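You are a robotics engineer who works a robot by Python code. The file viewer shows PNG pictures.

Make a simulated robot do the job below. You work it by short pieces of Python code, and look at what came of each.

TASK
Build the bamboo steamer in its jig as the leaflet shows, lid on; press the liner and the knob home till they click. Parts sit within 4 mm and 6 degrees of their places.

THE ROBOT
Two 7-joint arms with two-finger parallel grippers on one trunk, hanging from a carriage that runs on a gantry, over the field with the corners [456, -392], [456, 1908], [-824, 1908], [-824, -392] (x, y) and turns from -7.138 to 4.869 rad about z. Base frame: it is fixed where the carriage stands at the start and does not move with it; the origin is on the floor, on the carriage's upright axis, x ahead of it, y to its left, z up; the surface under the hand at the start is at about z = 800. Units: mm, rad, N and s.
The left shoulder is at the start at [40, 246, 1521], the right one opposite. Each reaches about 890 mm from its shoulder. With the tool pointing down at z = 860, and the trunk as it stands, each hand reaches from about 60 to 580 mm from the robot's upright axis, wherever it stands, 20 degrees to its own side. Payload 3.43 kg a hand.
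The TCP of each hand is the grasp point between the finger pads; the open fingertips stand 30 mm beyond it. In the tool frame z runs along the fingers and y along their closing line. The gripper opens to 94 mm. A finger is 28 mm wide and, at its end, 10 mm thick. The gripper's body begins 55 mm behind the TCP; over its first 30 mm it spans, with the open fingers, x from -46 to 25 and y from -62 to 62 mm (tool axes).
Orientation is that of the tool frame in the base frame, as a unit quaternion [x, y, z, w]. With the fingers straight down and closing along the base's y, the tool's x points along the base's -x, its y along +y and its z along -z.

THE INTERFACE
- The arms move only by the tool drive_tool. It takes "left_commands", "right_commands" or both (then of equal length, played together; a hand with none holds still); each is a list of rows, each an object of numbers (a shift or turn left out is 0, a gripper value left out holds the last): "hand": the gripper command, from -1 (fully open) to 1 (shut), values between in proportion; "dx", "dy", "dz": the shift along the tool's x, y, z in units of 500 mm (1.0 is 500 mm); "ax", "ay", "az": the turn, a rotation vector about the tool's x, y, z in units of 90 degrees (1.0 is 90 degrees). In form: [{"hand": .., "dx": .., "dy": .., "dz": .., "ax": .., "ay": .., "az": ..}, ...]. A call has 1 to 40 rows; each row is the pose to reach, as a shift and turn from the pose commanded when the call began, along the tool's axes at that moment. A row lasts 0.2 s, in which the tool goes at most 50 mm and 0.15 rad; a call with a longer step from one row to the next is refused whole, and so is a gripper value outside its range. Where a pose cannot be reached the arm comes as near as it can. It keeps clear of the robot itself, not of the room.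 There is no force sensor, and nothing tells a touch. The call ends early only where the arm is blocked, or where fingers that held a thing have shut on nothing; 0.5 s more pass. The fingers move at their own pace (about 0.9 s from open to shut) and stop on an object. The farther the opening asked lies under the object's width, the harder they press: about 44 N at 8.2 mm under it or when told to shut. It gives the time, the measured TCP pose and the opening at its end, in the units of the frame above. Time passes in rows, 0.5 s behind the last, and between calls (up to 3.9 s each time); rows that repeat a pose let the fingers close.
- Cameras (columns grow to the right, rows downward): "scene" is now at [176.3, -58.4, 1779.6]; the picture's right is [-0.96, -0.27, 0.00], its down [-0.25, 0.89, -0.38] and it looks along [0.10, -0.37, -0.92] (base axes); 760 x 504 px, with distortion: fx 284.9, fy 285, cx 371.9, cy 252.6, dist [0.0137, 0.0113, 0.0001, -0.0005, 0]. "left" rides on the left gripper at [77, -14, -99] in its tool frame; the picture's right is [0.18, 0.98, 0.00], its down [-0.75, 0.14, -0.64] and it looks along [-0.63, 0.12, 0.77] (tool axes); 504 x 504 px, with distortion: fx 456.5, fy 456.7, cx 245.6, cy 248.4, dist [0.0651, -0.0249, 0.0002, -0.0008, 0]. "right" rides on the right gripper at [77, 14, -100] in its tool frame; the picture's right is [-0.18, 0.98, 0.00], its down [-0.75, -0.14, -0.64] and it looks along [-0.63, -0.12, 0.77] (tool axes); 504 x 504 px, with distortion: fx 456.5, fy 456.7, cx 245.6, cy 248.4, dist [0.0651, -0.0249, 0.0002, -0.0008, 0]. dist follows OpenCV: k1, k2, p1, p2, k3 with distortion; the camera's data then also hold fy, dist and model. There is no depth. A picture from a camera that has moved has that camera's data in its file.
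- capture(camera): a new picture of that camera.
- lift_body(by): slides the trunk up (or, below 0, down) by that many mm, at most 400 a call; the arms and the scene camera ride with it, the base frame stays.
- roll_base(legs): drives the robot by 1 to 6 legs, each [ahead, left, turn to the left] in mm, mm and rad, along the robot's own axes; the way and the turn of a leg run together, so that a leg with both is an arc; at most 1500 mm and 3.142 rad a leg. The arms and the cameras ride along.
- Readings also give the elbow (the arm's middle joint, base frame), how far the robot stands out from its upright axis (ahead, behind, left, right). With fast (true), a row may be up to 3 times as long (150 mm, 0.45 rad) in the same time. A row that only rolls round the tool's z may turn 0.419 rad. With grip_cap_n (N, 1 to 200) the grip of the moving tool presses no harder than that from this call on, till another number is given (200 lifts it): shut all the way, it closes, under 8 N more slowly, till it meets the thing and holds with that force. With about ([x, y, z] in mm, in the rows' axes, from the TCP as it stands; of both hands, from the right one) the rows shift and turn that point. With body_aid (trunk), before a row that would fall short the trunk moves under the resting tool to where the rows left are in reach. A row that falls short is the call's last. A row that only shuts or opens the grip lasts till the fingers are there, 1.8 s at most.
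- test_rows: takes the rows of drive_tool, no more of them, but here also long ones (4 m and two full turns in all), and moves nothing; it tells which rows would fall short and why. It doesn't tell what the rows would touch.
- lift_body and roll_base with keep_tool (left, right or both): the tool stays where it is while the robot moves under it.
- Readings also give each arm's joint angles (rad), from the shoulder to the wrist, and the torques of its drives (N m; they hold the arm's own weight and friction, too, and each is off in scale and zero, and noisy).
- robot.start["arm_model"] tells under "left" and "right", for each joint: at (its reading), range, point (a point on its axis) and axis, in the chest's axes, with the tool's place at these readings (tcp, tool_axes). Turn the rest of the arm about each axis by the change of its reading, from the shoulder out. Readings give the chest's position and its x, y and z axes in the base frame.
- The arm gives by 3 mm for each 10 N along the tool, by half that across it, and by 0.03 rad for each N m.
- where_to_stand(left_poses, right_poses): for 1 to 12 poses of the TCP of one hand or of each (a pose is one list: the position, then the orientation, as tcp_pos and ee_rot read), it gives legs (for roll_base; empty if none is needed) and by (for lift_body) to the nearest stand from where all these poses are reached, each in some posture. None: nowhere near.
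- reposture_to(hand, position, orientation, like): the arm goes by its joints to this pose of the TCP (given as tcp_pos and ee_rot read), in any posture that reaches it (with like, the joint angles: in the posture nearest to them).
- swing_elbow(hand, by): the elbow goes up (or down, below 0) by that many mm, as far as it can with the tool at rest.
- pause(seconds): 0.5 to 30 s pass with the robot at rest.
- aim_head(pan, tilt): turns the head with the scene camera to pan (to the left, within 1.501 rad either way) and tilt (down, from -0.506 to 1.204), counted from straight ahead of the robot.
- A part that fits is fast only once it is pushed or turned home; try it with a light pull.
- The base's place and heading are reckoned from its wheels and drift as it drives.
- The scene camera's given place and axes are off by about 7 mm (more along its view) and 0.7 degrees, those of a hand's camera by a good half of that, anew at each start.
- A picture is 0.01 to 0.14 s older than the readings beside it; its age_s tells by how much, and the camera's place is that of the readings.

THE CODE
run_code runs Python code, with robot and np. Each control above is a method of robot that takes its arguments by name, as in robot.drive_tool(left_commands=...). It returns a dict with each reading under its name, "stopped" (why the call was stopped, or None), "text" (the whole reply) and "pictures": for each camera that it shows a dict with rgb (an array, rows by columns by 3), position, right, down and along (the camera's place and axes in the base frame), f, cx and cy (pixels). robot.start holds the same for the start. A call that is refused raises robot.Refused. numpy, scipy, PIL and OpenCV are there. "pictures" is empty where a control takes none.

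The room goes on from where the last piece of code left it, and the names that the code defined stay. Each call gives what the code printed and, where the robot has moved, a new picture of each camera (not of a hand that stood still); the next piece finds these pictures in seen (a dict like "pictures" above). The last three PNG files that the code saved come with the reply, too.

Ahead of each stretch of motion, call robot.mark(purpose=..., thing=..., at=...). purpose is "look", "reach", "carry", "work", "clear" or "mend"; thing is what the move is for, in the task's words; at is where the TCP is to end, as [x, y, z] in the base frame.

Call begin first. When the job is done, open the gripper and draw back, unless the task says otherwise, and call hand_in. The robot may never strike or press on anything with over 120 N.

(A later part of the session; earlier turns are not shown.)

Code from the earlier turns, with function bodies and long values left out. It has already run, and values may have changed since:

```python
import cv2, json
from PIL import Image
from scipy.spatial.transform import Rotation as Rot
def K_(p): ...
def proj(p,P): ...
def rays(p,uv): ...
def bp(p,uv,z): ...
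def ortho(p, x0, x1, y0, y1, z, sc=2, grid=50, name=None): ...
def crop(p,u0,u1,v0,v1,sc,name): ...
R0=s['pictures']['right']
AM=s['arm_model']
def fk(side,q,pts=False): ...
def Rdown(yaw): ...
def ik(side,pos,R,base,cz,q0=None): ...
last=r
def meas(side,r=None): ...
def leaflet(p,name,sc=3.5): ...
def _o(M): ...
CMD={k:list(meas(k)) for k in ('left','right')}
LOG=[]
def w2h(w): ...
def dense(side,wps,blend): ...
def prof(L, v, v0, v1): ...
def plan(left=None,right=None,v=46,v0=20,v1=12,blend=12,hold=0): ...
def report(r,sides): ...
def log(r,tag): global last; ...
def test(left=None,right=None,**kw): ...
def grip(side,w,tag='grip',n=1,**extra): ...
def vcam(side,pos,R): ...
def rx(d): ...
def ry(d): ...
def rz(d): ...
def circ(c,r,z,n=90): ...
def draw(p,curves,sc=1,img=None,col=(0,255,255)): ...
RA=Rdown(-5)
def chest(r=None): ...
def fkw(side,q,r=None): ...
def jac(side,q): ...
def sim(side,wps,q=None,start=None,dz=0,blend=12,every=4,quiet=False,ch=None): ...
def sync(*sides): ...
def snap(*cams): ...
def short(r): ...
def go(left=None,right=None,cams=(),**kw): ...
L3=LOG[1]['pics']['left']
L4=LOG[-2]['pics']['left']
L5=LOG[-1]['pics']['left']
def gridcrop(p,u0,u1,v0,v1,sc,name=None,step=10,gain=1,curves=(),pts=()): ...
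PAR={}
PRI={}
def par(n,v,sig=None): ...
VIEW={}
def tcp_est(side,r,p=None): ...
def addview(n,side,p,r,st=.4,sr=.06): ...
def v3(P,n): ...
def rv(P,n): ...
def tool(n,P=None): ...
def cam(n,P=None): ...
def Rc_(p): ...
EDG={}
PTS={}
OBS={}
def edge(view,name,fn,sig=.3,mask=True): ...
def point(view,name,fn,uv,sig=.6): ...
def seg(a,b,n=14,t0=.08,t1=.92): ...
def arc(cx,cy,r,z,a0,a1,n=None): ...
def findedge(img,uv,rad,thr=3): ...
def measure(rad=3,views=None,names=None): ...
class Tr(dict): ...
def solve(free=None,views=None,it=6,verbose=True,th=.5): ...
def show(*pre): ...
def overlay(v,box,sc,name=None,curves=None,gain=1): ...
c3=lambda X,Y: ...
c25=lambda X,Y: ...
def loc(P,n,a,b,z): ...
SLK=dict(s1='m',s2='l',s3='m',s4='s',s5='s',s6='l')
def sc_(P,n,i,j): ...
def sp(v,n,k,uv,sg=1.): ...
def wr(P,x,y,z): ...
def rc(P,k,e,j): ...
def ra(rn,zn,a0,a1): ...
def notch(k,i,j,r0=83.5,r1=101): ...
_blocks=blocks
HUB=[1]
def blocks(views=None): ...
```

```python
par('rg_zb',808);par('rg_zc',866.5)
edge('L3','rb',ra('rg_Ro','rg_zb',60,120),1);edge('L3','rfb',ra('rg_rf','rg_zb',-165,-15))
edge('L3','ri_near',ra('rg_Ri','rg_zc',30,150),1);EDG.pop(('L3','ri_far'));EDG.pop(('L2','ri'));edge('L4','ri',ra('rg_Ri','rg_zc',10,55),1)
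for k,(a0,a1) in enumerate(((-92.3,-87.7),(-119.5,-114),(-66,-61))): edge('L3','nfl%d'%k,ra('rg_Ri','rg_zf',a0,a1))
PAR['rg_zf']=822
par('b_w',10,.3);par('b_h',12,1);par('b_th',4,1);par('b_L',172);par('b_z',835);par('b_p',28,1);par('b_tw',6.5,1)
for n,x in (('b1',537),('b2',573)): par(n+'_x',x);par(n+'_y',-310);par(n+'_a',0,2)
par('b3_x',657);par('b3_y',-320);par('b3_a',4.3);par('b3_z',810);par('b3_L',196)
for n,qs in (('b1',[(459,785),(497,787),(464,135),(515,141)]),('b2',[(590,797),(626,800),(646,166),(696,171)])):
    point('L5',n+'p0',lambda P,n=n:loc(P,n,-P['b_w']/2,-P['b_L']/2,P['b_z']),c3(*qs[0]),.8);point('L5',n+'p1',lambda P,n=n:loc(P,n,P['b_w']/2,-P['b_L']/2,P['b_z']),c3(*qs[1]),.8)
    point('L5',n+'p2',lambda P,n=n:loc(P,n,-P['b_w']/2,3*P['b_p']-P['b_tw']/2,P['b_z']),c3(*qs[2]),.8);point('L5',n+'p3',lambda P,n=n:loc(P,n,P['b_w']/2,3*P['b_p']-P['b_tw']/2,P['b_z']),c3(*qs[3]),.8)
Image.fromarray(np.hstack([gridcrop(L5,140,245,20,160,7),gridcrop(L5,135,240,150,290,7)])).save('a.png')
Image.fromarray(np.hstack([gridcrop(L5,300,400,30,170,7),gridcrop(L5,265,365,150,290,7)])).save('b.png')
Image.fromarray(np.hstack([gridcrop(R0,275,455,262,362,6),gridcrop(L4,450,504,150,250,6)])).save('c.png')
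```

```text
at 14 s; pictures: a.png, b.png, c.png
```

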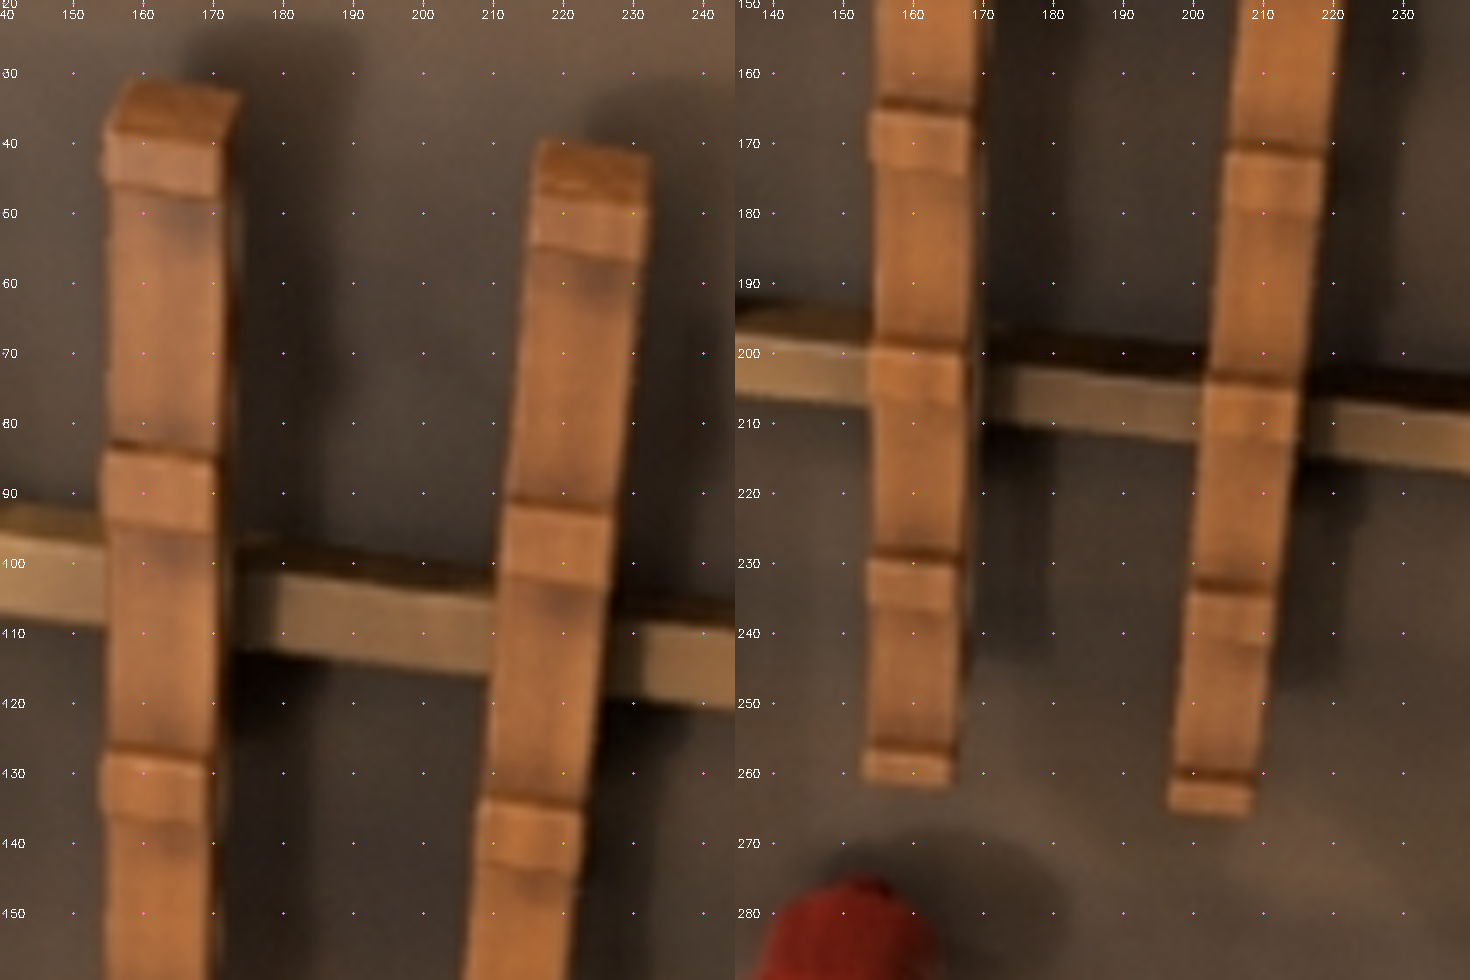

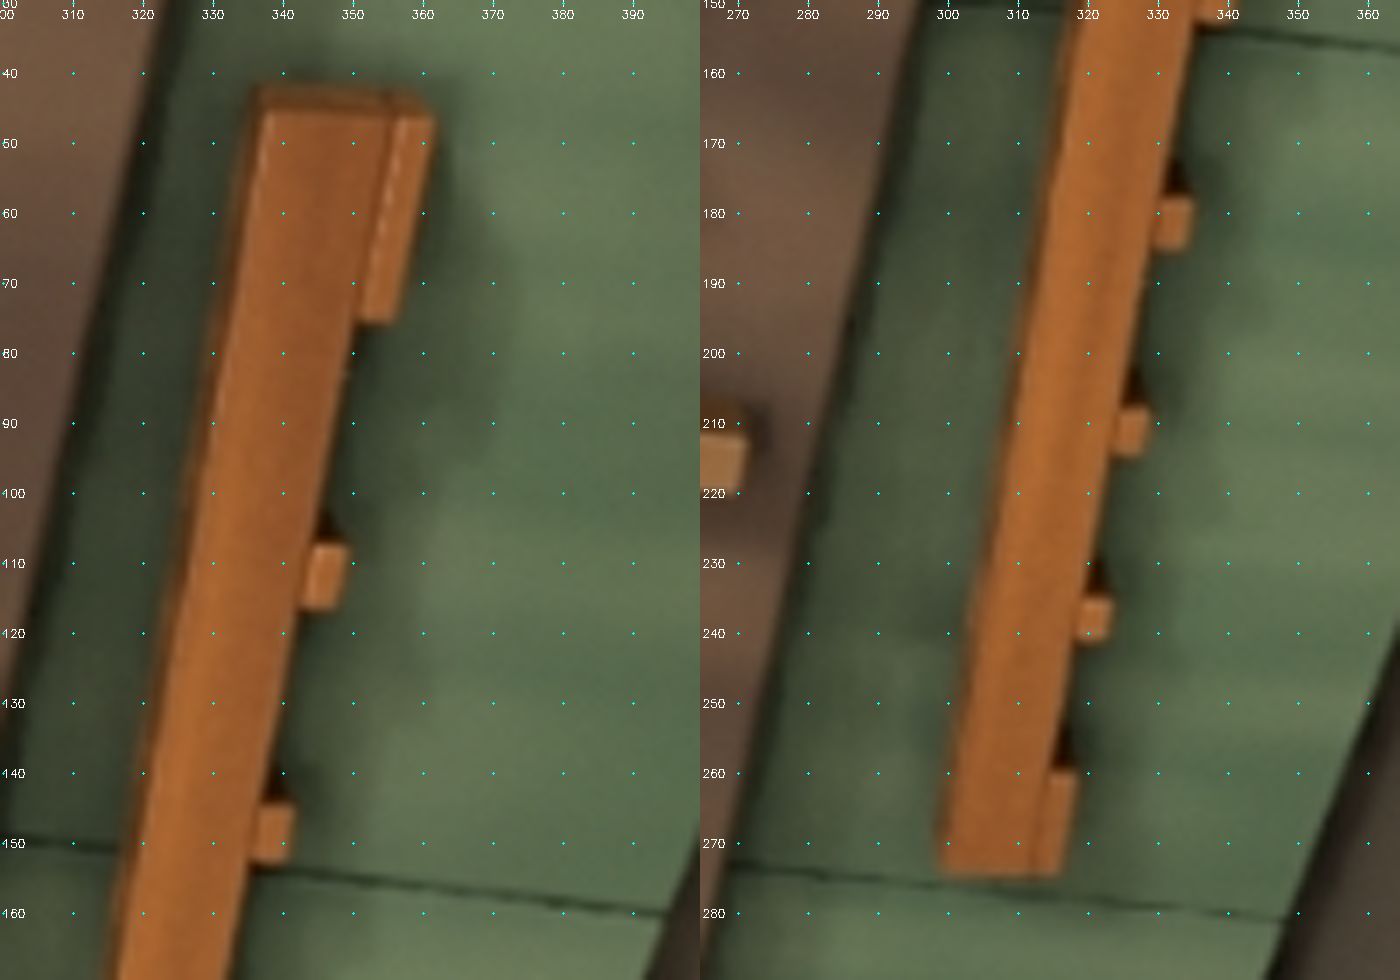

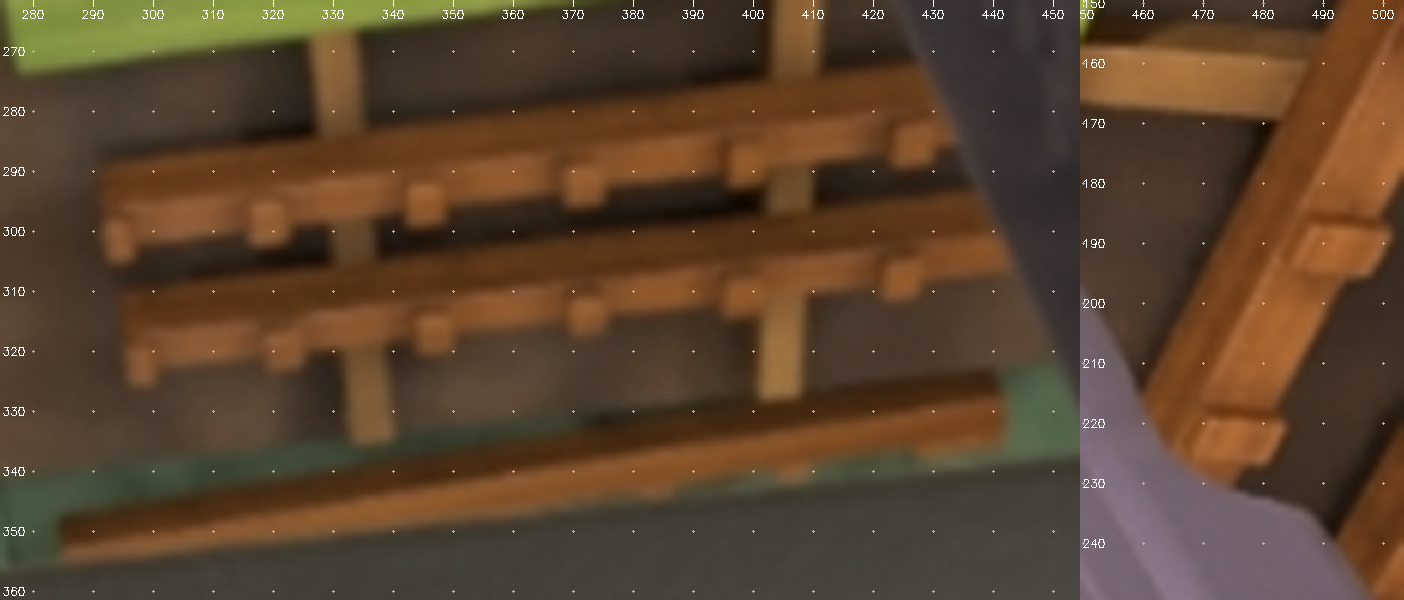

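```python
for k in [k for k in PTS if k[1][:2] in('b1','b2')]: PTS.pop(k)
def bpnt(n,i,y,dz): # y: ('e',j) end or (k,j) tooth edge; dz: 0 tooth top,1 bar top,2 bottom
    def f(P):
        L=P['b3_L'] if n.startswith('b3') else P['b_L']
        yy=y[1]*L/2 if y[0]=='e' else y[0]*P['b_p']+y[1]*P['b_tw']/2
        h=[0,P['b_th'],P['b_th']+P['b_h']][dz]
        if n=='b3': return loc(P,n,(P['b_th']+P['b_h'])/2-h,yy,P['b3_z']+(i-1)*P['b_w']/2)
        return loc(P,n,i*P['b_w']/2,yy,(P['rl_z'] if len(n)==2 else P[n+'_z'])+P['b_th']+P['b_h']-h)
    return f
DB=[('L5','b1',-1,('e',-1),0,(153,261)),('L5','b1',1,('e',-1),0,(165.2,262)),('L5','b1',-1,('e',1),0,(155,38.3)),('L5','b1',1,('e',1),0,(171.3,39.6)),('L5','b1',-1,('e',1),2,(158,31)),('L5','b1',1,('e',1),2,(174,32.5)),
('L5','b1',-1,(2,1),0,(154.7,83.8)),('L5','b1',1,(2,1),0,(170.3,85.2)),('L5','b1',-1,(1,1),0,(154.3,127.3)),('L5','b1',1,(1,1),0,(169,128.6)),('L5','b1',-1,(0,1),0,(154,165.3)),('L5','b1',1,(0,1),0,(168,166.5)),('L5','b1',-1,(-2,1),0,(153.5,229.2)),('L5','b1',1,(-2,1),0,(166,230.2)),
('L4','b1',1,(1,-1),0,(496.7,196.3)),('L4','b1',1,(1,1),0,(501.3,188)),('L4','b1',1,(0,-1),0,(480.3,227)),('L4','b1',1,(0,1),0,(483.5,220)),
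('R0','b1',1,('e',-1),0,(293,305.8)),('R0','b1',-1,('e',-1),2,(291.5,289)),('R0','b2',1,('e',-1),0,(296.5,326)),('R0','b2',-1,('e',-1),2,(295,310)),
('L5','b2',-1,('e',-1),0,(196.3,265.2)),('L5','b2',1,('e',-1),0,(208.3,266.2)),('L5','b2',-1,('e',1),0,(215.7,47)),('L5','b2',1,('e',1),0,(232.5,49.2)),('L5','b2',-1,('e',1),2,(216.8,39.7)),('L5','b2',1,('e',1),2,(232.7,41.8)),
('L5','b3',1,('e',1),2,(337.3,45.2)),('L5','b3',1,('e',1),0,(361.6,46.2)),('L5','b3',1,('e',-1),2,(299.5,274)),('L5','b3',1,('e',-1),0,(315.8,274.6)),('L5','b3',1,(3,-1),0,(355.3,75.8)),('L5','b3',1,(2,1),0,(349.2,107.3)),('L5','b3',1,(2,-1),0,(347.2,116.7)),('L5','b3',1,(1,1),0,(341.8,144.4)),('L5','b3',1,(1,-1),0,(340.2,152.9)),('L5','b3',1,(0,1),0,(335.2,177.8)),('L5','b3',1,(0,-1),0,(333.5,185.2)),('L5','b3',1,(-1,1),0,(329.2,208)),('L5','b3',1,(-1,-1),0,(327.7,214.6)),('L5','b3',1,(-2,1),0,(323.8,235.2)),('L5','b3',1,(-2,-1),0,(322.4,241.2)),('L5','b3',1,(-3,1),0,(318.6,259.8)),('L5','b3',-1,('e',1),2,(336,41.8)),('L5','b3',1,(3,-1),1,(350.2,75.6)),('L5','b3',1,(2,-1),1,(342.2,116.4)),('L5','b3',1,(1,-1),1,(335.3,152.6)),
('R0','b3',-1,('e',-1),2,(284.5,347.8)),('R0','b3',-1,('e',1),2,(441,322.6))]
for k,(v,n,i,y,dz,uv) in enumerate(DB): point(v,n+'q%d'%k,bpnt(n,i,y,dz),uv,.6)
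HUB[0]=20;solve(free=['b']);HUB[0]=1
edge('L4','b1bot',lambda P:seg(bpnt('b1',-1,('e',-1),2)(P),bpnt('b1',-1,('e',1),2)(P),30))
measure(3,names=['nfl','ri','b1','rb','rfb']);solve();measure(2);solve(th=.8)
show('left_','right_','sl','rl','W_','mat','rg','b')
```

```text
median abs 0.1 n 930 bad: [('L2', 'matx0', 0.8), ('L4', 's1c0', 0.8), ('L4', 's1c1', 0.6), ('L4', 's2c1', 0.6), ('L4', 's3c3', 0.5), ('L4', 's6c0', 1.0), ('L3', 's1c2', 0.7), ('L5', 's5c0', 0.8), ('L5', 's5c1', 0.5), ('R0', 's1c1', 0.7), ('L2', 'nc', 1.2), ('L5', 'b1q3', 0.5), ('L5', 'b3q44', 1.0), ('R0', 'b3q49', 0.6)]
median abs 0.1 n 1046 bad: [('L2', 'matx0', 0.8), ('L3', 'ri_near', 0.5), ('L4', 's1c0', 0.8), ('L4', 's2c1', 0.7), ('L4', 's3c1', 0.6), ('L4', 's3c3', 0.5), ('L4', 's6c0', 1.0), ('L4', 's6c1', 0.5), ('L3', 's1c2', 0.9), ('L5', 's5c0', 0.8), ('L5', 's5c1', 0.5), ('R0', 's1c1', 0.7), ('R0', 's2c1', 0.5), ('L2', 'nc', 1.1), ('L5', 'b3q44', 0.7)]
median abs 0.1 n 1047 bad: [('L4', 's6c0', 1.0), ('L3', 's1c2', 0.9), ('L2', 'nc', 1.1)]
left_tx=1.69(0.63)  left_rx=0.09(0.07)  left_ty=-5.36(0.30)  left_ry=0.28(0.10)  left_tz=-1.06(1.04)  left_rz=-0.11(0.07)  right_tx=0.42(2.81)  right_rx=0.13(0.14)  right_ty=-0.33(2.81)  right_ry=0.08(0.16)  right_tz=2.46(1.57)  right_rz=0.07(0.29)  sl_w=19.77(0.15)  sl_z=823.46(1.13)  sl_l=191.71(0.48)  sl_m=167.99(0.44)  sl_s=116.42(0.49)  rl_x0=288.24(0.48)  rl_x1=625.66(0.61)  rl_y0=-270.03(0.74)  rl_y1=-349.79(0.83)  rl_w=8.00(0.01)  rl_z=819.31(1.16)  W_a=-0.09(0.07)  mat_x0=36.15(0.59)  mat_x1=634.79(0.58)  mat_y0=-186.00(30.00)  mat_y1=-660.00(30.00)  mat_z=808.85(1.29)  rg_x=157.96(0.42)  rg_y=-307.59(0.79)  rg_Ro=107.98(0.20)  rg_Ri=100.35(0.26)  rg_zt=868.60(1.12)  rg_rl=80.05(0.19)  rg_zl=829.95(1.18)  rg_rf=77.96(0.72)  rg_zf=820.42(1.19)  rg_nw=11.33(0.12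)  rg_ns=44.95(0.13)  rg_a=-0.10(0.10)  rg_Rt=102.50(30.00)  rg_zb=810.21(1.62)  rg_zc=869.22(1.26)  b_w=9.55(0.14)  b_h=11.51(0.30)  b_th=3.56(0.26)  b_L=170.31(0.44)  b_z=835.00(30.00)  b_p=27.92(0.10)  b_tw=6.68(0.20)  b1_x=540.65(0.46)  b1_y=-310.83(0.80)  b1_a=-0.15(0.12)  b2_x=575.62(0.50)  b2_y=-310.93(0.82)  b2_a=-0.18(0.14)  b3_x=663.03(0.63)  b3_y=-320.08(0.96)  b3_a=4.98(0.12)  b3_z=807.91(1.39)  b3_L=197.01(0.70)
at 14 s; pictures: none, as the robot has not moved
```

```python
gp=loc(PAR,'b3',0,88,0);print(gp)
RH=np.array([[1,0,0],[0,0,1],[0,-1,0.]]).T
st=(CMD['left'][0]+[0,0,-80],CMD['left'][1])
q1=sim('left',[([gp[0],gp[1],831],Rdown(5))],start=st,dz=-80)
q2=sim('left',[([gp[0],gp[1],900],Rdown(5)),([560,-240,980],Rdown(-5)),([148,-286,990],RH)],q=q1,start=([gp[0],gp[1],831],Rdown(5)),dz=-80)
q3=sim('left',[([160,-235,990],RH),([330,-300,1000],Rdown(-90)),([575,-310,900],Rdown(0))],q=q2,start=([148,-286,990],RH),dz=-80)
st=(CMD['right'][0]+[0,0,-80],CMD['right'][1])
q4=sim('right',[([60,-310,1060],Rdown(90)),([60,-310,1012],Rdown(90))],start=st,dz=-80)
q5=sim('right',[([158,-308,930],Rdown(0)),([158,-308,850],Rdown(0))],q=q4,start=([60,-310,1012],Rdown(90)),dz=-80)
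# wall check
d=rays(cam('L5'),[c3(1295,235),c3(1510,463)]);print(cam('L5')['position'],d[:,1]/d[:,0]);print(bp(cam('L5'),[c3(1372,2),c3(975,1040)],799))
```

```text
[ 655.38 -232.41    0.  ]
[ 590. -225.  935.] [-0.11 -0.06  0.89  1.83  0.31 -1.73 -1.22] margin 0.28 j6 elbow [ 302.  -11. 1102.]
[ 633. -230.  867.] [ 0.02  0.    1.01  1.52  0.31 -1.53 -1.25] margin 0.41 j2 elbow [ 324.  -51. 1103.]
[ 655. -232.  831.] [ 0.09  0.06  1.07  1.32  0.29 -1.41 -1.25] margin 0.46 j2 elbow [ 344.  -73. 1108.]
  worst margin 0.33 err 0.0 [ 0.09  0.06  1.07  1.32  0.29 -1.41 -1.25]
[ 655. -232.  831.] [ 0.09  0.06  1.07  1.32  0.29 -1.41 -1.25] margin 0.46 j2 elbow [ 344.  -73. 1108.]
[ 646. -233.  907.] [ 0.01  0.05  0.98  1.59  0.34 -1.64 -1.22] margin 0.37 j6 elbow [ 338.  -48. 1105.]
[ 586. -238.  958.] [-0.12 -0.02  0.84  1.88  0.34 -1.79 -1.18] margin 0.21 j6 elbow [ 313.   -9. 1102.]
[ 532. -243.  981.] [-0.23 -0.14  0.73  2.1   0.31 -1.72 -1.19] margin 0.26 j2 elbow [ 270.   26. 1107.]
[ 483. -249.  982.] [-0.34 -0.35  0.65  2.24  0.27 -1.44 -1.28] margin 0.05 j2 elbow [ 201.   58. 1127.]
[ 435. -254.  983.] [-0.42 -0.61  0.64  2.31  0.08 -1.11 -1.39] margin -0.21 j2 elbow [ 119.   70. 1168.]
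[ 387. -259.  984.] [-0.58 -0.77  0.56  2.32 -0.12 -0.76 -1.42] margin -0.37 j2 elbow [  76.   95. 1213.]
[ 338. -265.  985.] [-0.73 -0.85  0.46  2.27 -0.26 -0.42 -1.53] margin -0.45 j2 elbow [  55.  114. 1249.]
[ 290. -270.  987.] [-0.84 -0.86  0.38  2.17 -0.37 -0.12 -1.66] margin -0.46 j2 elbow [  52.  130. 1266.]
[ 241. -276.  988.] [-0.88 -0.8   0.31  2.05 -0.47  0.14 -1.82] margin -0.40 j2 elbow [  63.  145. 1265.]
[ 193. -281.  989.] [-0.87 -0.71  0.25  1.92 -0.55  0.34 -2.  ] margin -0.31 j2 elbow [  86.  158. 1249.]
[ 148. -286.  990.] [-0.82 -0.6   0.18  1.79 -0.61  0.49 -2.18] margin -0.19 j2 elbow [ 116.  163. 1226.]
  worst margin -0.46 err 0.0 [-0.82 -0.6   0.18  1.79 -0.61  0.49 -2.18]
[ 148. -286.  990.] [-0.82 -0.6   0.18  1.79 -0.61  0.49 -2.18] margin -0.19 j2 elbow [ 116.  163. 1226.]
[ 169. -238.  991.] [-0.96 -0.61  0.19  1.89 -0.64  0.46 -2.13] margin -0.20 j2 elbow [ 114.  191. 1256.]
[ 195. -248.  992.] [-1.01 -0.68  0.2   2.08 -0.56  0.11 -2.06] margin -0.28 j2 elbow [  93.  187. 1274.]
[ 221. -258.  994.] [-0.99 -0.73  0.2   2.23 -0.47 -0.27 -2.03] margin -0.33 j2 elbow [  80.  175. 1275.]
[ 247. -268.  995.] [-0.88 -0.76  0.22  2.33 -0.34 -0.67 -2.08] margin -0.36 j2 elbow [  73.  151. 1258.]
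[ 273. -278.  997.] [-0.67 -0.77  0.2   2.37  0.15 -1.05 -2.47] margin -0.37 j2 elbow [  69.  108. 1229.]
[ 299. -288.  998.] [-0.11 -0.3   0.07  2.21  2.24 -1.24 -3.99] margin -0.99 j7 elbow [ 198.  -21. 1116.]
[ 325. -298. 1000.] [ 0.2  -0.42  0.42  2.05  2.32 -0.94 -4.36] margin -1.36 j7 elbow [ 169. -116. 1139.]
[ 360. -301.  988.] [ 0.26 -0.33  0.51  1.95  2.36 -0.97 -4.25] margin -1.25 j7 elbow [ 198. -135. 1134.]
[ 398. -303.  972.] [ 0.27 -0.24  0.58  1.85  2.38 -1.06 -4.08] margin -1.08 j7 elbow [ 230. -142. 1128.]
[ 435. -304.  957.] [ 0.28 -0.14  0.62  1.72  2.4  -1.16 -3.89] margin -0.93 j5 elbow [ 265. -146. 1124.]
[ 473. -306.  942.] [ 0.29 -0.03  0.63  1.57  2.42 -1.28 -3.68] margin -0.96 j5 elbow [ 303. -148. 1123.]
[ 510. -307.  926.] [ 0.29  0.1   0.62  1.39  2.46 -1.43 -3.48] margin -0.99 j5 elbow [ 344. -149. 1127.]
[ 548. -309.  911.] [ 0.3   0.23  0.57  1.16  2.51 -1.61 -3.27] margin -1.05 j5 elbow [ 388. -153. 1139.]
[ 575. -310.  900.] [ 0.34  0.34  0.5   0.93  2.56 -1.78 -3.13] margin -1.09 j5 elbow [ 421. -161. 1154.]
  worst margin -1.37 err 0.1 [ 0.34  0.34  0.5   0.93  2.56 -1.78 -3.13]
[-302. -260. 1034.] [ 0.08  1.28 -0.49  2.3  -1.37 -0.57  2.3 ] margin 0.10 j5 elbow [-516.  -45. 1332.]
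[-247. -268. 1038.] [ 0.28  1.05 -0.61  2.31 -1.65 -0.63  2.29] margin -0.19 j5 elbow [-482.  -84. 1271.]
[-192. -275. 1042.] [ 0.44  0.85 -0.75  2.29 -1.86 -0.65  2.3 ] margin -0.39 j5 elbow [-438. -133. 1234.]
[-138. -283. 1046.] [ 0.57  0.66 -0.88  2.23 -1.99 -0.66  2.26] margin -0.53 j5 elbow [-387. -180. 1213.]
[ -83. -290. 1050.] [ 0.66  0.48 -0.98  2.14 -2.07 -0.65  2.17] margin -0.60 j5 elbow [-333. -217. 1204.]
[ -28. -298. 1054.] [ 0.72  0.31 -1.05  2.02 -2.11 -0.65  2.03] margin -0.64 j5 elbow [-278. -245. 1204.]
[  26. -305. 1058.] [ 0.78  0.14 -1.1   1.86 -2.12 -0.67  1.83] margin -0.66 j5 elbow [-222. -263. 1210.]
[  60. -310. 1029.] [ 0.75  0.06 -1.13  1.68 -2.05 -0.77  1.6 ] margin -0.59 j5 elbow [-192. -258. 1203.]
[  60. -310. 1012.] [ 0.72  0.06 -1.13  1.64 -2.01 -0.82  1.54] margin -0.54 j5 elbow [-195. -251. 1196.]
  worst margin -0.66 err 0.0 [ 0.72  0.06 -1.13  1.64 -2.01 -0.82  1.54]
[  60. -310. 1012.] [ 0.72  0.06 -1.13  1.64 -2.01 -0.82  1.54] margin -0.54 j5 elbow [-195. -251. 1196.]
[  75. -310.  999.] [ 0.72  0.03 -1.15  1.57 -1.95 -0.85  1.74] margin -0.48 j5 elbow [-184. -250. 1195.]
[  90. -309.  987.] [ 0.72  0.   -1.17  1.5  -1.89 -0.88  1.93] margin -0.43 j5 elbow [-173. -248. 1194.]
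[ 105. -309.  974.] [ 0.71 -0.03 -1.19  1.43 -1.83 -0.91  2.11] margin -0.36 j5 elbow [-161. -245. 1192.]
[ 120. -309.  962.] [ 0.69 -0.07 -1.19  1.36 -1.77 -0.94  2.28] margin -0.30 j5 elbow [-149. -241. 1191.]
[ 135. -308.  949.] [ 0.68 -0.1  -1.19  1.28 -1.7  -0.98  2.45] margin -0.23 j5 elbow [-136. -235. 1189.]
[ 150. -308.  937.] [ 0.66 -0.14 -1.19  1.2  -1.62 -1.02  2.6 ] margin -0.16 j5 elbow [-124. -229. 1186.]
[ 158. -308.  893.] [ 0.62 -0.15 -1.23  1.09 -1.37 -1.03  2.49] margin 0.09 j5 elbow [-122. -218. 1178.]
[ 158. -308.  850.] [ 0.61 -0.15 -1.31  0.98 -1.16 -0.97  2.32] margin 0.25 j2 elbow [-121. -214. 1175.]
  worst margin -0.53 err 0.1 [ 0.61 -0.15 -1.31  0.98 -1.16 -0.97  2.32]
[ 576.19 -143.9  1114.45] [-0.66 -0.65]
[[ 714.07 -191.18  799.  ]
 [ 715.66 -527.71  799.  ]]
at 14 s; pictures: none, as the robot has not moved
```

```python
def sim(side,wps,q=None,start=None,dz=0,blend=12,every=4,quiet=False,ch=None,m0=.25,gain=.12):
    sv=CMD[side]
    if start is not None: CMD[side]=[np.array(start[0],float),start[1]]
    ss,p,Q,w=dense(side,wps,blend);CMD[side]=sv
    q=np.array(last[side+'_joint angles'] if q is None else q,float);c,Rb=ch or chest();c=c+[0,0,dz];rg=np.array(AM[side]['range'])
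    idx=np.unique(np.r_[np.arange(0,len(ss),40),len(ss)-1]);worst=9;we=0;wj=0;sm=9
    for n,i in enumerate(idx):
        pt=Rb.T@(p[i]-c);Rt=Rb.T@Q[i].as_matrix()
        for it in range(6):
            a,b=fk(side,q);e=np.r_[(pt-a)/1000,Rot.from_matrix(Rt@b.T).as_rotvec()*.3]
            if np.linalg.norm(e)<1e-4 and it>1: break
            J=jac(side,q);q=q+J.T@np.linalg.solve(J@J.T+1e-5*np.eye(6),e)
            if it<2 and n:
                _,sv_,vt=np.linalg.svd(J);nv=vt[-1];sm=min(sm,sv_[-1]);g=np.maximum(0,m0-(q-rg[:,0]))-np.maximum(0,m0-(rg[:,1]-q));q=q+nv*np.clip(nv@g*gain*4,-.05,.05)
        m=np.minimum(q-rg[:,0],rg[:,1]-q);we=max(we,np.linalg.norm(e)*1000)
        if n and m.min()<worst: worst=m.min();wj=m.argmin()+1
        if not quiet and (n%every==0 or i==idx[-1]): print(p[i].round(),q,'margin %.2f j%d'%(m.min(),m.argmin()+1),'elbow',(c+Rb@fk(side,q,True)[2][3]).round())
    print('  worst margin %.2f j%d err %.1f smin %.3f'%(worst,wj,we,sm),q,'elbow',(c+Rb@fk(side,q,True)[2][3]).round());return q
sim('right',[(CMD['right'][0],CMD['right'][1])],q=AM['right']['at'],start=([-343.6,-224.3,1082.9],Rdown(-1.4)),quiet=True);print(last['right_joint angles'])
sim('left',[([46.6,-408.5,1136.6],Rdown(-2.4))],q=AM['left']['at'],start=([-3.7,-503.6,1157.5],Rdown(-1.4)),quiet=True);print(LOG[0]['r']['left_joint angles'])
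sim('left',[([590,-225,1015],Rdown(-3))],q=LOG[2]['r']['left_joint angles'],start=([360,-205,1015],RA),quiet=True);print(LOG[3]['r']['left_joint angles'])
print('--')
q2=sim('left',[([gp[0],gp[1],900],Rdown(5)),([560,-270,970],Rdown(-5)),([148,-310,990],RH)],q=q1,start=([gp[0],gp[1],831],Rdown(5)),dz=-80)
q3=sim('left',[([190,-290,990],RH),([290,-310,990],Rdown(-90)),([575,-310,900],Rdown(0))],q=q2,start=([148,-310,990],RH),dz=-80)
st=(CMD['right'][0]+[0,0,-80],CMD['right'][1])
q4=sim('right',[([60,-334,1050],Rdown(90)),([60,-334,1012],Rdown(90))],start=st,dz=-80)
q5=sim('right',[([158,-308,930],Rdown(0)),([158,-308,850],Rdown(0))],q=q4,start=([60,-334,1012],Rdown(90)),dz=-80)
```

```text
worst margin 0.07 j5 err 0.1 smin 0.051 [ 0.06  1.27 -0.47  2.3  -1.38 -0.57  2.3 ] elbow [-515.  -43. 1409.]
[0.073, 1.283, -0.489, 2.297, -1.36, -0.567, 2.295]
  worst margin -0.01 j6 err 0.0 smin 0.134 [ 0.28 -0.05 -0.69  1.75  0.34 -2.02  0.35] elbow [ 258. -145. 1205.]
[0.225, -0.106, -0.578, 1.765, 0.079, -2.005, 0.497]
  worst margin 0.14 j2 err 0.0 smin 0.065 [-0.09 -0.08  0.94  1.84  0.17 -1.72 -1.14] elbow [ 296.  -16. 1182.]
[-0.108, -0.058, 0.899, 1.829, 0.304, -1.721, -1.229]
--
[ 655. -232.  831.] [ 0.09  0.06  1.07  1.32  0.29 -1.41 -1.25] margin 0.46 j2 elbow [ 344.  -73. 1108.]
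[ 646. -236.  906.] [ 0.01  0.05  0.97  1.58  0.34 -1.63 -1.22] margin 0.37 j6 elbow [ 339.  -50. 1105.]
[ 585. -260.  951.] [-0.09  0.01  0.79  1.82  0.35 -1.77 -1.15] margin 0.23 j6 elbow [ 321.  -20. 1102.]
[ 532. -273.  971.] [-0.19 -0.09  0.67  2.02  0.33 -1.7  -1.13] margin 0.31 j6 elbow [ 286.   14. 1104.]
[ 483. -277.  974.] [-0.33 -0.24  0.56  2.17  0.3  -1.44 -1.19] margin 0.16 j2 elbow [ 233.   56. 1118.]
[ 435. -282.  976.] [-0.53 -0.29  0.37  2.25  0.24 -1.13 -1.14] margin 0.11 j2 elbow [ 214.  114. 1144.]
[ 386. -287.  978.] [-0.71 -0.18  0.1   2.26  0.39 -0.81 -1.17] margin 0.22 j2 elbow [ 243.  167. 1168.]
[ 338. -292.  981.] [-0.79 -0.16 -0.07  2.22  0.45 -0.48 -1.27] margin 0.24 j2 elbow [ 246.  189. 1185.]
[ 289. -296.  983.] [-0.83 -0.14 -0.19  2.14  0.45 -0.17 -1.37] margin 0.26 j2 elbow [ 248.  198. 1192.]
[ 241. -301.  985.] [-0.81 -0.11 -0.29  2.03  0.43  0.1  -1.48] margin 0.29 j2 elbow [ 256.  196. 1189.]
[ 193. -306.  988.] [-0.76 -0.07 -0.37  1.9   0.41  0.32 -1.59] margin 0.33 j2 elbow [ 267.  184. 1178.]
[ 148. -310.  990.] [-0.69 -0.03 -0.44  1.79  0.39  0.49 -1.7 ] margin 0.37 j2 elbow [ 278.  166. 1162.]
  worst margin 0.09 j2 err 0.1 smin 0.032 [-0.69 -0.03 -0.44  1.79  0.39  0.49 -1.7 ] elbow [ 278.  166. 1162.]
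[ 148. -310.  990.] [-0.69 -0.03 -0.44  1.79  0.39  0.49 -1.7 ] margin 0.37 j2 elbow [ 278.  166. 1162.]
[ 196. -291.  990.] [-0.79  0.06 -0.38  1.92  0.37  0.36 -1.64] margin 0.37 j1 elbow [ 309.  191. 1181.]
[ 212. -294.  990.] [-0.82  0.07 -0.35  2.08  0.36  0.   -1.67] margin 0.33 j1 elbow [ 315.  200. 1190.]
[ 227. -297.  990.] [-0.81  0.07 -0.31  2.2   0.37 -0.37 -1.7 ] margin 0.31 j4 elbow [ 315.  197. 1187.]
[ 242. -300.  990.] [-0.74  0.04 -0.27  2.28  0.39 -0.76 -1.76] margin 0.23 j4 elbow [ 308.  178. 1171.]
[ 258. -304.  990.] [-0.6   0.04 -0.26  2.3   0.57 -1.14 -1.93] margin 0.22 j4 elbow [ 305.  139. 1145.]
[ 273. -307.  990.] [-0.37  0.3  -0.4   2.24  0.87 -1.54 -1.92] margin 0.27 j4 elbow [ 386.   61. 1126.]
[ 289. -310.  990.] [-0.23  0.34 -0.37  2.15  0.81 -1.87 -1.88] margin 0.14 j6 elbow [ 401.   15. 1121.]
[ 329. -310.  978.] [-0.25  0.3  -0.23  2.1   0.84 -1.87 -1.85] margin 0.14 j6 elbow [ 391.   22. 1119.]
[ 372. -310.  964.] [-0.27  0.24 -0.09  2.04  0.9  -1.84 -1.82] margin 0.16 j6 elbow [ 377.   27. 1116.]
[ 416. -310.  950.] [-0.25  0.19  0.05  1.96  0.95 -1.81 -1.79] margin 0.19 j6 elbow [ 364.   21. 1112.]
[ 459. -310.  936.] [-0.2   0.15  0.19  1.86  1.   -1.78 -1.76] margin 0.22 j6 elbow [ 353.    6. 1108.]
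[ 503. -310.  923.] [-0.12  0.12  0.32  1.73  1.05 -1.75 -1.73] margin 0.26 j6 elbow [ 348.  -19. 1105.]
[ 547. -310.  909.] [-0.02  0.11  0.46  1.59  1.1  -1.69 -1.69] margin 0.32 j6 elbow [ 346.  -51. 1106.]
[ 575. -310.  900.] [ 0.06  0.11  0.57  1.49  1.12 -1.63 -1.67] margin 0.35 j5 elbow [ 348.  -76. 1109.]
  worst margin 0.11 j6 err 0.1 smin 0.025 [ 0.06  0.11  0.57  1.49  1.12 -1.63 -1.67] elbow [ 348.  -76. 1109.]
[-302. -260. 1034.] [ 0.08  1.28 -0.49  2.3  -1.37 -0.57  2.3 ] margin 0.10 j5 elbow [-516.  -45. 1332.]
[-247. -271. 1036.] [ 0.46  1.13 -0.84  2.3  -1.52 -0.6   2.3 ] margin -0.05 j5 elbow [-494. -100. 1302.]
[-192. -283. 1039.] [ 0.79  0.98 -1.19  2.28 -1.56 -0.57  2.28] margin -0.09 j5 elbow [-465. -168. 1300.]
[-138. -294. 1041.] [ 1.08  0.81 -1.51  2.23 -1.5  -0.51  2.23] margin -0.04 j5 elbow [-424. -237. 1322.]
[ -83. -305. 1044.] [ 1.32  0.6  -1.77  2.16 -1.37 -0.4   2.14] margin 0.09 j5 elbow [-368. -298. 1363.]
[ -28. -316. 1046.] [ 1.46  0.39 -1.89  2.05 -1.28 -0.29  2.  ] margin 0.19 j5 elbow [-304. -335. 1395.]
[  26. -327. 1048.] [ 1.51  0.2  -1.93  1.91 -1.24 -0.19  1.82] margin 0.23 j5 elbow [-242. -351. 1411.]
[  60. -334. 1019.] [ 1.47  0.08 -1.97  1.76 -1.18 -0.17  1.64] margin 0.28 j5 elbow [-201. -353. 1397.]
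[  60. -334. 1012.] [ 1.46  0.07 -1.98  1.74 -1.17 -0.18  1.63] margin 0.29 j5 elbow [-200. -353. 1393.]
  worst margin -0.09 j5 err 0.1 smin 0.059 [ 1.46  0.07 -1.98  1.74 -1.17 -0.18  1.63] elbow [-200. -353. 1393.]
[  60. -334. 1012.] [ 1.46  0.07 -1.98  1.74 -1.17 -0.18  1.63] margin 0.29 j5 elbow [-200. -353. 1393.]
[  75. -330.  999.] [ 1.41  0.04 -1.96  1.69 -1.19 -0.21  1.86] margin 0.27 j5 elbow [-187. -349. 1375.]
[  90. -326.  987.] [ 1.35  0.   -1.94  1.62 -1.21 -0.24  2.08] margin 0.25 j5 elbow [-174. -345. 1357.]
[ 105. -322.  974.] [ 1.3  -0.04 -1.93  1.56 -1.22 -0.27  2.3 ] margin 0.24 j5 elbow [-161. -339. 1341.]
[ 120. -318.  962.] [ 1.25 -0.08 -1.92  1.49 -1.23 -0.29  2.51] margin 0.24 j5 elbow [-147. -332. 1327.]
[ 135. -314.  949.] [ 1.21 -0.12 -1.91  1.42 -1.23 -0.31  2.72] margin 0.24 j5 elbow [-132. -325. 1313.]
[ 150. -310.  937.] [ 1.12 -0.15 -1.84  1.33 -1.27 -0.38  2.9 ] margin 0.10 j7 elbow [-122. -311. 1290.]
[ 158. -308.  893.] [ 0.97 -0.17 -1.78  1.15 -1.23 -0.5   2.85] margin 0.15 j7 elbow [-113. -285. 1250.]
[ 158. -308.  850.] [ 0.9  -0.21 -1.82  1.   -1.11 -0.49  2.72] margin 0.19 j2 elbow [-102. -268. 1233.]
  worst margin 0.04 j7 err 0.1 smin 0.095 [ 0.9  -0.21 -1.82  1.   -1.11 -0.49  2.72] elbow [-102. -268. 1233.]
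at 14 s; pictures: none, as the robot has not moved
```

```python
hp=[gp[0]-1.5,gp[1]-1,862]
sim('left',[([hp[0],hp[1],900],Rdown(5),36),(hp,)],quiet=True)
robot.mark(purpose='reach',thing='the long bearer',at=[float(gp[0]),float(gp[1]),831])
go(left=[([hp[0],hp[1],900],Rdown(5),36),(hp,)],tag='hover b3',cams=['left'])
addview('L6','left',LOG[-1]['pics']['left'],last)
def bwire(n,P=None):
    P=P or PAR;C=[]
    for i in (-1,1):
        c=[bpnt(n,i,('e',-1),2)(P),bpnt(n,i,('e',-1),0)(P)]
        for k in range(-3,3): c+=[bpnt(n,i,(k,1),0)(P),bpnt(n,i,(k,1),1)(P),bpnt(n,i,(k+1,-1),1)(P),bpnt(n,i,(k+1,-1),0)(P)]
        c+=[bpnt(n,i,('e',1),0)(P),bpnt(n,i,('e',1),2)(P),c[0]];C.append(np.array(c))
    return C
def fwire(v):
    t,R=tool(v);w=VIEW[v]['w']/2+PAR['fd'];a=PAR['fa']
    return [np.array([[a,k*w,0],[a,k*w,30],[-a,k*w,30],[-a,k*w,0]])@R.T+t for k in (-1,1)]
overlay('L6',(0,504,0,360),3,'a.png',bwire('b3')+bwire('b2')+fwire('L6')+[EDG[('L5','matx1')][0](PAR)]);
```

```text
worst margin 0.33 j6 err 0.0 smin 0.113 [ 0.13  0.09  1.11  1.12  0.25 -1.25 -1.24] elbow [ 355.  -88. 1192.]
left tcp [ 655.8 -230.4  859.1] err [ 1.9  3.  -2.9] rot err deg [ 0.25 -0.07 -0.38] w 35.6 
   q [0.122, 0.099, 1.112, 1.114, 0.223, -1.248, -1.218] tau [5.27, 10.41, -1.2, 6.06, -0.46, -0.03, -0.01] elbow [357.1, -83.6, 1190.0]
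t 15.5 chest [51.5, 18.0, 1521.7] stopped None
LOG 4 hover b3 []
at 16 s; pictures: scene, left, a.png
```

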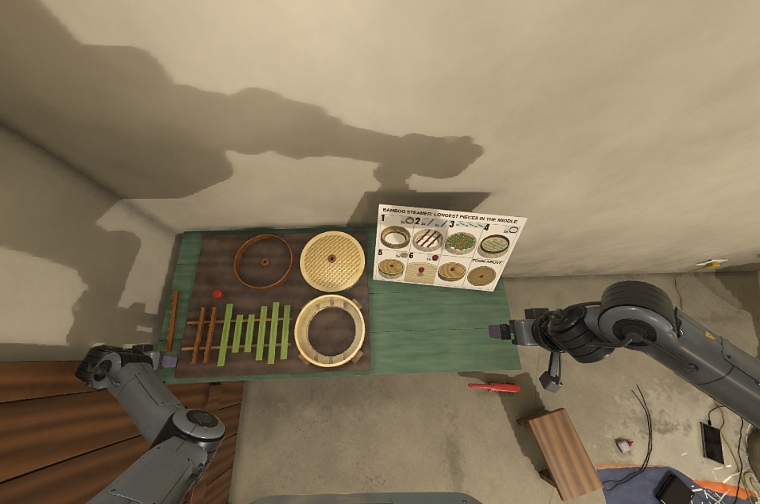

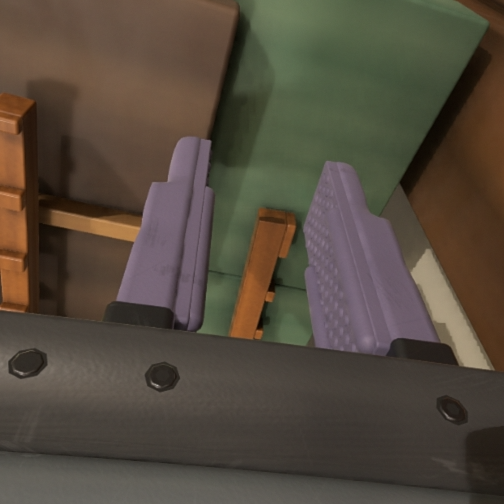

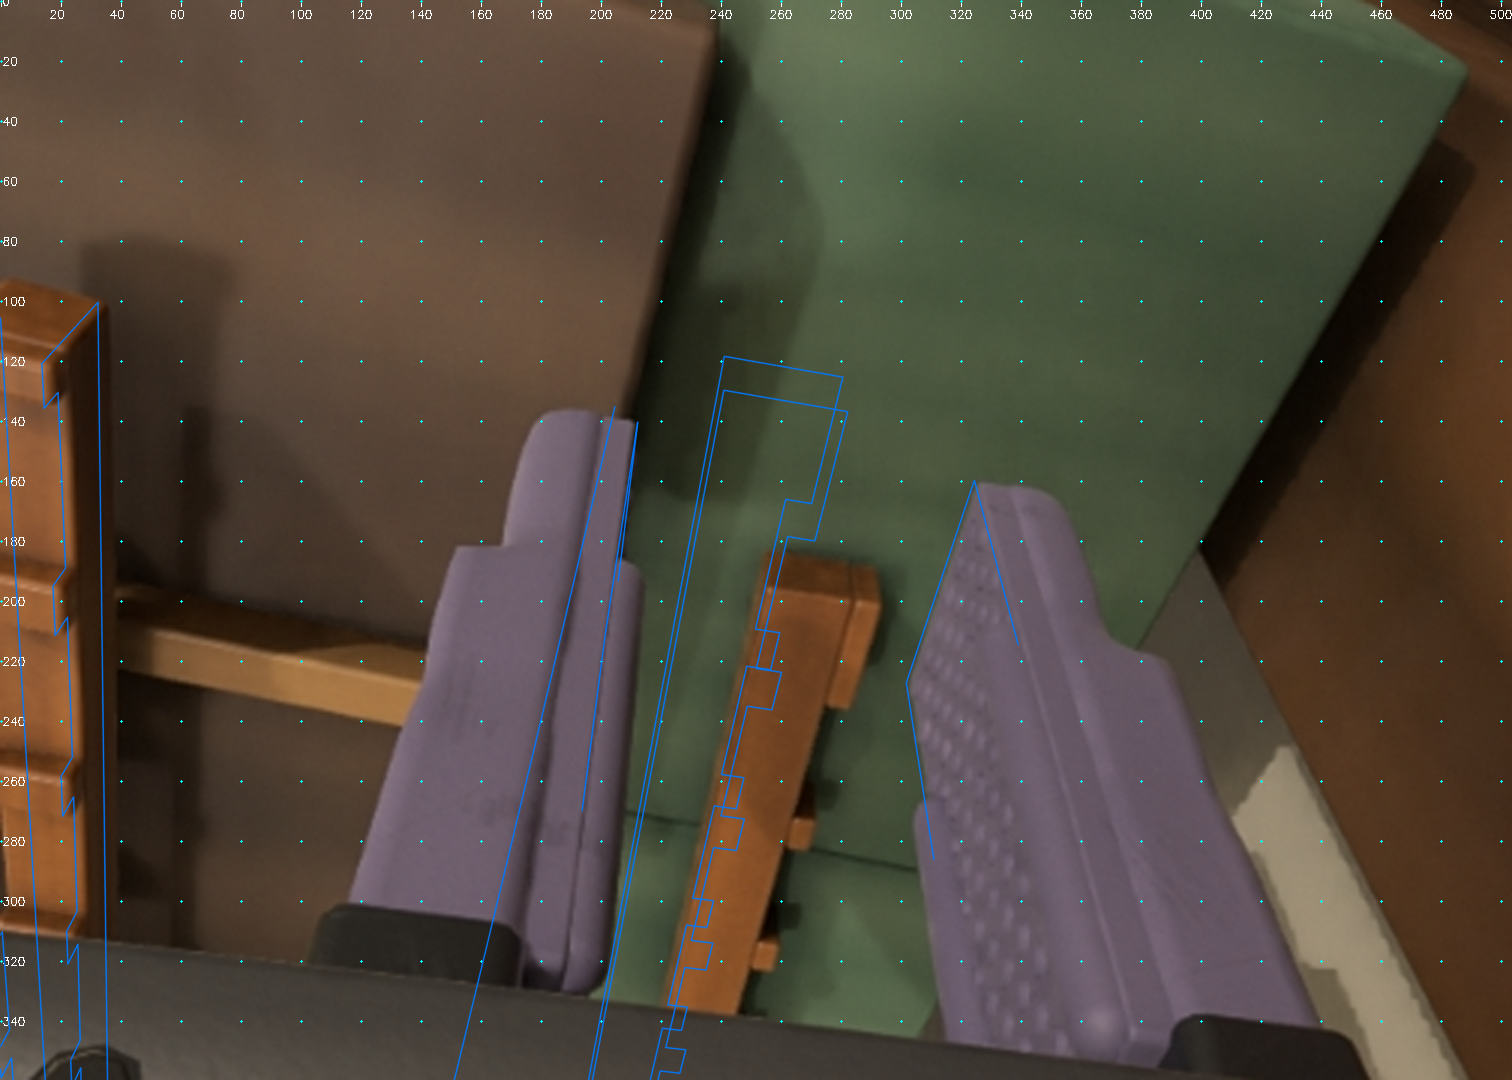

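```python
Sa=LOG[3]['pics']['scene'];Sb=seen['scene']
a=cv2.resize(Sa['rgb'][220:390,140:380],None,fx=4,fy=4,interpolation=cv2.INTER_CUBIC);b=cv2.resize(Sb['rgb'][220:390,140:380],None,fx=4,fy=4,interpolation=cv2.INTER_CUBIC)
Image.fromarray(np.vstack([a,b])).save('a.png')
L6=LOG[4]['pics']['left']
print(np.abs(L6['rgb'].astype(int)-seen['left']['rgb']).mean())
Image.fromarray(np.hstack([gridcrop(L6,0,60,80,320,5.5,gain=1.4),gridcrop(seen['left'],190,345,110,350,5.5,gain=1.4)])).save('b.png')
```

```text
6.183921485260771
at 16 s; pictures: a.png, b.png
```

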